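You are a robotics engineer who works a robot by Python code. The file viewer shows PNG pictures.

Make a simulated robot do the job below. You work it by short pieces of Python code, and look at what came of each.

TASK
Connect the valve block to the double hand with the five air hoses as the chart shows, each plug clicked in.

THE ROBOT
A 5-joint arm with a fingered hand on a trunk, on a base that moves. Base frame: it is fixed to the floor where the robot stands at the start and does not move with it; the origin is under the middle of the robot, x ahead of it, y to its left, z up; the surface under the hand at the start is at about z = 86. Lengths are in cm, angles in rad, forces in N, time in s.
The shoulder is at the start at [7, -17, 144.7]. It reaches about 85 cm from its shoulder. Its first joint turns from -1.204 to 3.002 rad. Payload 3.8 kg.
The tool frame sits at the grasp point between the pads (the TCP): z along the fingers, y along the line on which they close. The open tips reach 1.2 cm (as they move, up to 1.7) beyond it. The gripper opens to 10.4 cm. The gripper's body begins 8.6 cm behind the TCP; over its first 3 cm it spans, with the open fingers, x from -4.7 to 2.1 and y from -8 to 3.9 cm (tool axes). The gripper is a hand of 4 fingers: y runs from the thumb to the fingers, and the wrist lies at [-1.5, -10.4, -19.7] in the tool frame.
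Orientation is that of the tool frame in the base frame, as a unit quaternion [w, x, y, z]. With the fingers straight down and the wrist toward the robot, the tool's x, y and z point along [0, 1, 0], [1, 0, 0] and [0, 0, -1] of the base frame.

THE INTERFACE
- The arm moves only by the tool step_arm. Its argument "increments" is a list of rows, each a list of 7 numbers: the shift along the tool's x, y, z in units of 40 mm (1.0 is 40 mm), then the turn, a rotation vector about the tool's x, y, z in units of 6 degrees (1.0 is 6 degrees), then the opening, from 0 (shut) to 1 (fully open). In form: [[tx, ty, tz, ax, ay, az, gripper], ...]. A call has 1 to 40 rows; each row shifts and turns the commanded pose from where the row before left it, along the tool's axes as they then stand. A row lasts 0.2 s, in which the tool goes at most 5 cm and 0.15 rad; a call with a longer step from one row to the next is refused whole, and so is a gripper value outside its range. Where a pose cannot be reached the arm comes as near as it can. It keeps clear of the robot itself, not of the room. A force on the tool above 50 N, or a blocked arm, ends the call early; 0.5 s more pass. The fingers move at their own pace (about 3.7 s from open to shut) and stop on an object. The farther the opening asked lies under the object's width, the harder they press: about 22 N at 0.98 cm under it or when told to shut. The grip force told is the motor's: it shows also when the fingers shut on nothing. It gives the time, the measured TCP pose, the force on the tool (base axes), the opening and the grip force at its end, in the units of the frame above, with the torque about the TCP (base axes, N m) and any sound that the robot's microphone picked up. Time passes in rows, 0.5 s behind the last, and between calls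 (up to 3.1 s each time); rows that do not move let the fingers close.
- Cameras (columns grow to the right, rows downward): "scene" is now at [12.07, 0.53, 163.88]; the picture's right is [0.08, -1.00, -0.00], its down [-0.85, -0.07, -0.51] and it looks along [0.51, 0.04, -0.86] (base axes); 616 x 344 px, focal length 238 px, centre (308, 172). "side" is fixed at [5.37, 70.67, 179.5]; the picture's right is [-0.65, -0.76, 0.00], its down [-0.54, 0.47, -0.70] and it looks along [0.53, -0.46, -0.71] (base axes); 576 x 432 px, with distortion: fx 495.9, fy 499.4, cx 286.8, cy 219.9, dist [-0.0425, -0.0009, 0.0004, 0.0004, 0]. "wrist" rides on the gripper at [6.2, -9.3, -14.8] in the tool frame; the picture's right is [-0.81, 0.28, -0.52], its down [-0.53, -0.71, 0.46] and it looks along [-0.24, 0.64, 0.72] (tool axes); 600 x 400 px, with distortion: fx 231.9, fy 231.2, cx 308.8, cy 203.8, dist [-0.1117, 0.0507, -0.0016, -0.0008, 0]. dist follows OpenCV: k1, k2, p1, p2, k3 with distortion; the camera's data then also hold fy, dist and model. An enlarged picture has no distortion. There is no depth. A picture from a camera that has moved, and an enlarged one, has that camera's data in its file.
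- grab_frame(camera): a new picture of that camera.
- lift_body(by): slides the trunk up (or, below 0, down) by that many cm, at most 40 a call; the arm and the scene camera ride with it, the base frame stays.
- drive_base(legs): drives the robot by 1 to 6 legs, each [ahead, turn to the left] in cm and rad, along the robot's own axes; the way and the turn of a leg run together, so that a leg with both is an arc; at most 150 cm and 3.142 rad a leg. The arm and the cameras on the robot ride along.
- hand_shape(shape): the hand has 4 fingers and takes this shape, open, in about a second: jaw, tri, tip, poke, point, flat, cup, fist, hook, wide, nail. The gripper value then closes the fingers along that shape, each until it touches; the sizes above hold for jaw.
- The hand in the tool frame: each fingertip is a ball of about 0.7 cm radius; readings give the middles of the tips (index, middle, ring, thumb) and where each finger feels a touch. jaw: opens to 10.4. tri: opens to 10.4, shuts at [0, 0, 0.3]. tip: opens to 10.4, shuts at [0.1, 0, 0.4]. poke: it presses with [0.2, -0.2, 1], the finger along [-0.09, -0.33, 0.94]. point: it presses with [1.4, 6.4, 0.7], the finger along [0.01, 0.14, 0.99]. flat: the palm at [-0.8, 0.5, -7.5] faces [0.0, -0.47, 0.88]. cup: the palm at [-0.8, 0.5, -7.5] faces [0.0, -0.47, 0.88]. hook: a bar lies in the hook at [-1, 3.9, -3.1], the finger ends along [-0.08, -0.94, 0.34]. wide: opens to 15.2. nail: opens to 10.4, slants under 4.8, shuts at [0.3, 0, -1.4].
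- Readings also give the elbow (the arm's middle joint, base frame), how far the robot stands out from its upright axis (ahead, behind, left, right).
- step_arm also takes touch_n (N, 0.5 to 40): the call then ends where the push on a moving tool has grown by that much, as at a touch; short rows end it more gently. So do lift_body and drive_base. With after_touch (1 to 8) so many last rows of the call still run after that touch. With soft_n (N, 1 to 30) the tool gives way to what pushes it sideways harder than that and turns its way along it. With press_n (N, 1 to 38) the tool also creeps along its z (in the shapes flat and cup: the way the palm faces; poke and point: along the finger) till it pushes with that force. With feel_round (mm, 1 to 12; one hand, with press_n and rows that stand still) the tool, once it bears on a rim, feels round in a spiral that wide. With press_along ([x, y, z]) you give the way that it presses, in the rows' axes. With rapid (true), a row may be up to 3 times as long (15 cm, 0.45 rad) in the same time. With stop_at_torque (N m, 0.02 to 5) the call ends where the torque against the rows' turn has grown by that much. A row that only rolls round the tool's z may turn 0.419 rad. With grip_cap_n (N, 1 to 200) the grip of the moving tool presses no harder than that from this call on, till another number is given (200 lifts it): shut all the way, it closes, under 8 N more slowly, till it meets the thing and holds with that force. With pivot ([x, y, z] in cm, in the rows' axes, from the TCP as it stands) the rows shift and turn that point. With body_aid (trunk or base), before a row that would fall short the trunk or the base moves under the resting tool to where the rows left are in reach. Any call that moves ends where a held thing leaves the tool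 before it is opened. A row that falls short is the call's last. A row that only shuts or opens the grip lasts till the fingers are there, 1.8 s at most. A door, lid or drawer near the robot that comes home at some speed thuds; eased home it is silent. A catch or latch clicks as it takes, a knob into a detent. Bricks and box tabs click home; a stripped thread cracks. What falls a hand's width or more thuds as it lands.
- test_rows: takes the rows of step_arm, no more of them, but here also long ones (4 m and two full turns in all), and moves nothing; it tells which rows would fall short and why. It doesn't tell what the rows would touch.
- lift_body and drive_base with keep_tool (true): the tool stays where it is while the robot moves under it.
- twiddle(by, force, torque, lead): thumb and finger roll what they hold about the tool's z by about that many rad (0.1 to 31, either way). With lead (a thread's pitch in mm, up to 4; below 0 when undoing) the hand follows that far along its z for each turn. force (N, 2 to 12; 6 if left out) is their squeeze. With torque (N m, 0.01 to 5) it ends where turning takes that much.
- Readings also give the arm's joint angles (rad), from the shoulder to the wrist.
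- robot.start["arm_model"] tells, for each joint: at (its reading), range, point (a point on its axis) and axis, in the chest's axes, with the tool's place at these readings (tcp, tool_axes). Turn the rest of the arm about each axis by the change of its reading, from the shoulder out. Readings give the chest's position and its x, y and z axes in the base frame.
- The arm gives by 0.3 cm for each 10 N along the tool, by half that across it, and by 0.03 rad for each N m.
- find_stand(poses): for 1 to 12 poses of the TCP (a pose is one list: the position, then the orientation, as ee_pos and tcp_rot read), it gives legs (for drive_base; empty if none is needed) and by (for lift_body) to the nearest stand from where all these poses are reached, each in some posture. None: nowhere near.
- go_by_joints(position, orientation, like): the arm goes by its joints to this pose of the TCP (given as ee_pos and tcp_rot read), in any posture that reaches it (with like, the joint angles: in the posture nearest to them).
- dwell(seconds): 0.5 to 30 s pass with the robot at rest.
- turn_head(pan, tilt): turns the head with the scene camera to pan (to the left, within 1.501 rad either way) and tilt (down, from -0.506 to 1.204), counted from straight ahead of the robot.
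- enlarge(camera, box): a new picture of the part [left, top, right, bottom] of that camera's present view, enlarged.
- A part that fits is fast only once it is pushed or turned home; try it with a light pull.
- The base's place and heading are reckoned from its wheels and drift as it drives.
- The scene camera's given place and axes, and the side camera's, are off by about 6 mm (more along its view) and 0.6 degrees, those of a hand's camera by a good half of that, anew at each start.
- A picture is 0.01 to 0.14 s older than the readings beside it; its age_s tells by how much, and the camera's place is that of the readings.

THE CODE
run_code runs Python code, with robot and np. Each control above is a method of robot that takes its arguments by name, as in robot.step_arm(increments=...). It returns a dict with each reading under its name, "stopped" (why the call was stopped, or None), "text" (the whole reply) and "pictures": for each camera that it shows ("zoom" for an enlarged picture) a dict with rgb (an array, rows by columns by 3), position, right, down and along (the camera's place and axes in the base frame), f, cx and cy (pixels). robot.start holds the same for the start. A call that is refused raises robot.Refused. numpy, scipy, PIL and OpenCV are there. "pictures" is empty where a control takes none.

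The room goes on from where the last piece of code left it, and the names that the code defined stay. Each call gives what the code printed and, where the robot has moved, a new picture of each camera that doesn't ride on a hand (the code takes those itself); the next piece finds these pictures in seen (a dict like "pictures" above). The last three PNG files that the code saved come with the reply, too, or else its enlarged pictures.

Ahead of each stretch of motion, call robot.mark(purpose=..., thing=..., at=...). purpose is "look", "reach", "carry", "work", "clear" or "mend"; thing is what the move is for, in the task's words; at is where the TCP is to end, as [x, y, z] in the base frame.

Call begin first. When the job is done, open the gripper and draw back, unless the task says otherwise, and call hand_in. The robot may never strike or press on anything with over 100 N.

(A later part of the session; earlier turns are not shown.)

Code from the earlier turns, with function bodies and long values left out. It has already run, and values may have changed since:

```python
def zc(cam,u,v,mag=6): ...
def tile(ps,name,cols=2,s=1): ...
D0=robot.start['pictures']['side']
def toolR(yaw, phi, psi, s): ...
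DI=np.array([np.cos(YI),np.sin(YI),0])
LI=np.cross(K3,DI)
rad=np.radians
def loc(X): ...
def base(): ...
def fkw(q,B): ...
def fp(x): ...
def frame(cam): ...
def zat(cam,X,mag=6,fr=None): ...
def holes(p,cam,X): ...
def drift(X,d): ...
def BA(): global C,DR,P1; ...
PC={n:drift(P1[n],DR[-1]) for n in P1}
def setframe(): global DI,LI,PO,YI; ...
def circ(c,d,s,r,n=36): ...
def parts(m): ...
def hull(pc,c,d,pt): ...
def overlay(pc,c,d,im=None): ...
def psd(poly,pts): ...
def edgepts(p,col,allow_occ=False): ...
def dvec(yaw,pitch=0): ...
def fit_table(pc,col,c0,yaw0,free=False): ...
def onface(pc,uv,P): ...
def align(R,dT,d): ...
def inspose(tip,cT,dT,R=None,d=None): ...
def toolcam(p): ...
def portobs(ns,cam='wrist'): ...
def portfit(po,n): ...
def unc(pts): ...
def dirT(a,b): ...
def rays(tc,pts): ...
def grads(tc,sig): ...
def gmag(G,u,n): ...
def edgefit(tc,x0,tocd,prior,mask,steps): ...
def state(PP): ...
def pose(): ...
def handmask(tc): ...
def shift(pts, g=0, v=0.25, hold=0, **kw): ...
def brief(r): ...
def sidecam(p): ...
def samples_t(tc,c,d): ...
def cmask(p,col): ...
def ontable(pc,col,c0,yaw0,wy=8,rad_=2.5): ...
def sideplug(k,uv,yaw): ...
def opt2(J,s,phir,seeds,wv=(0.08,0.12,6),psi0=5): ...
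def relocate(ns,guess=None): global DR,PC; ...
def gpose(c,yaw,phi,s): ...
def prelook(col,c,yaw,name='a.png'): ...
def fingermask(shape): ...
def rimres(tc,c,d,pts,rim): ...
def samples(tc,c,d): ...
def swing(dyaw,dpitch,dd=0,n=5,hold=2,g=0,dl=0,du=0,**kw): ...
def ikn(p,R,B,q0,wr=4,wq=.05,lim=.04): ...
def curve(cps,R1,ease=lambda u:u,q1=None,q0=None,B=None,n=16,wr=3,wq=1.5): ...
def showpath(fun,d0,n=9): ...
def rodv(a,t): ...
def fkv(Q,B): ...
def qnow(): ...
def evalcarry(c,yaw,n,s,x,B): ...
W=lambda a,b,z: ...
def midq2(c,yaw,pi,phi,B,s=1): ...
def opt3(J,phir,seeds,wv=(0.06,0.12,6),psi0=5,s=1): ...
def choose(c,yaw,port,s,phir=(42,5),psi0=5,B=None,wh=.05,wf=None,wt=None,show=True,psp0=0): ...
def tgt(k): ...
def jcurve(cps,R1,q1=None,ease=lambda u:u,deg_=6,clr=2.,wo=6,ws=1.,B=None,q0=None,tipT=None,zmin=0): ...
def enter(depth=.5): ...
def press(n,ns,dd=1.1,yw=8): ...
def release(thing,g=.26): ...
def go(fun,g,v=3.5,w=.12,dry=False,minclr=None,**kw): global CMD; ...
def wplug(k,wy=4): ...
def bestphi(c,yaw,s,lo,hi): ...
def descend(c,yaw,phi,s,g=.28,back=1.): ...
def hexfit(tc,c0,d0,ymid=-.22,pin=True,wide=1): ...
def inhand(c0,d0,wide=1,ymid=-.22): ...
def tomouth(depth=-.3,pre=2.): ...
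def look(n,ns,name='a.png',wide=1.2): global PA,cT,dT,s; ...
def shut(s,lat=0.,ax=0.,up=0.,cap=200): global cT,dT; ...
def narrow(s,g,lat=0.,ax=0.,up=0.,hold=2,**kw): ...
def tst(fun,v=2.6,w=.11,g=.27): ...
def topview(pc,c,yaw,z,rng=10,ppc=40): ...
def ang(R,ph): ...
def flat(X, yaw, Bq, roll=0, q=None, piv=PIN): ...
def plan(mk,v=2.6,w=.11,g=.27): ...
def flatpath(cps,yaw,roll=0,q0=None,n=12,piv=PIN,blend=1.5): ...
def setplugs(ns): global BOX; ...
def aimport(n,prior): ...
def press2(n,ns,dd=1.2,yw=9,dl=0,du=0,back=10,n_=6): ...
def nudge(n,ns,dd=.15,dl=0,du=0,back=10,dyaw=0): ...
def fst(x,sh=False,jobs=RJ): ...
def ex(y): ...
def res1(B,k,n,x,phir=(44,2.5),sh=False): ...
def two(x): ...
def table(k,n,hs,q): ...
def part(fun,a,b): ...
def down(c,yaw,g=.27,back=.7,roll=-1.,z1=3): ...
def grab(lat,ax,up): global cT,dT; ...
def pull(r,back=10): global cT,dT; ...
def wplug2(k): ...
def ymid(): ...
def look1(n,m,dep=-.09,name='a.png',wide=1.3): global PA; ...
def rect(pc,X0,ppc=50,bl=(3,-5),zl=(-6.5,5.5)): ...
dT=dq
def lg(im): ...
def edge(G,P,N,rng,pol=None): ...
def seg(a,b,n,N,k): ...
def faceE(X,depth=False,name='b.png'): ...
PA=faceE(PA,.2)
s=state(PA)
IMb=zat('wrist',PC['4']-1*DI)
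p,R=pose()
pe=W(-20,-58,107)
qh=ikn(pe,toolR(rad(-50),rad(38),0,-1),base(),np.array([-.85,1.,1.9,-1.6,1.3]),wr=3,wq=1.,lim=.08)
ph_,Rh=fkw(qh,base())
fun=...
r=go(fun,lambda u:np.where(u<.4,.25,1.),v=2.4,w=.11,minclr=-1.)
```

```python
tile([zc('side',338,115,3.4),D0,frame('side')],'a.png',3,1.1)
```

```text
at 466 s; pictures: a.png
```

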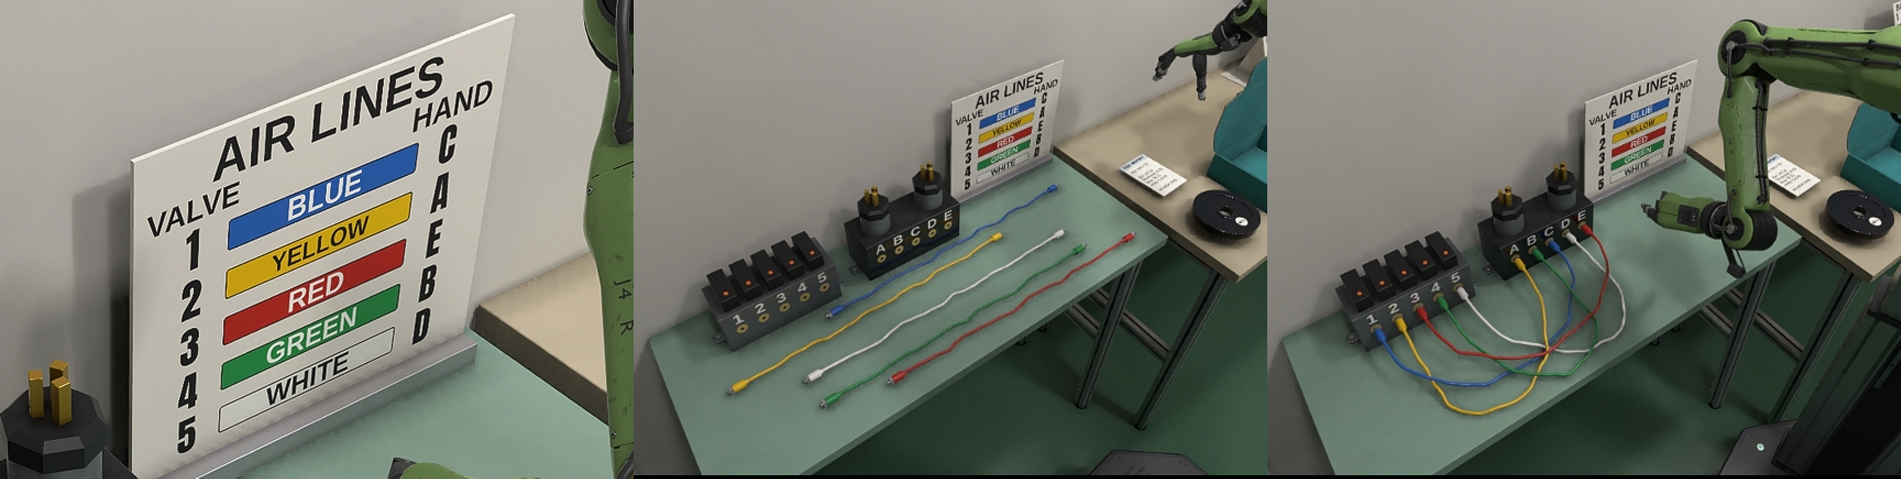

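Request:
hand_in()

```text
Handed in.
```

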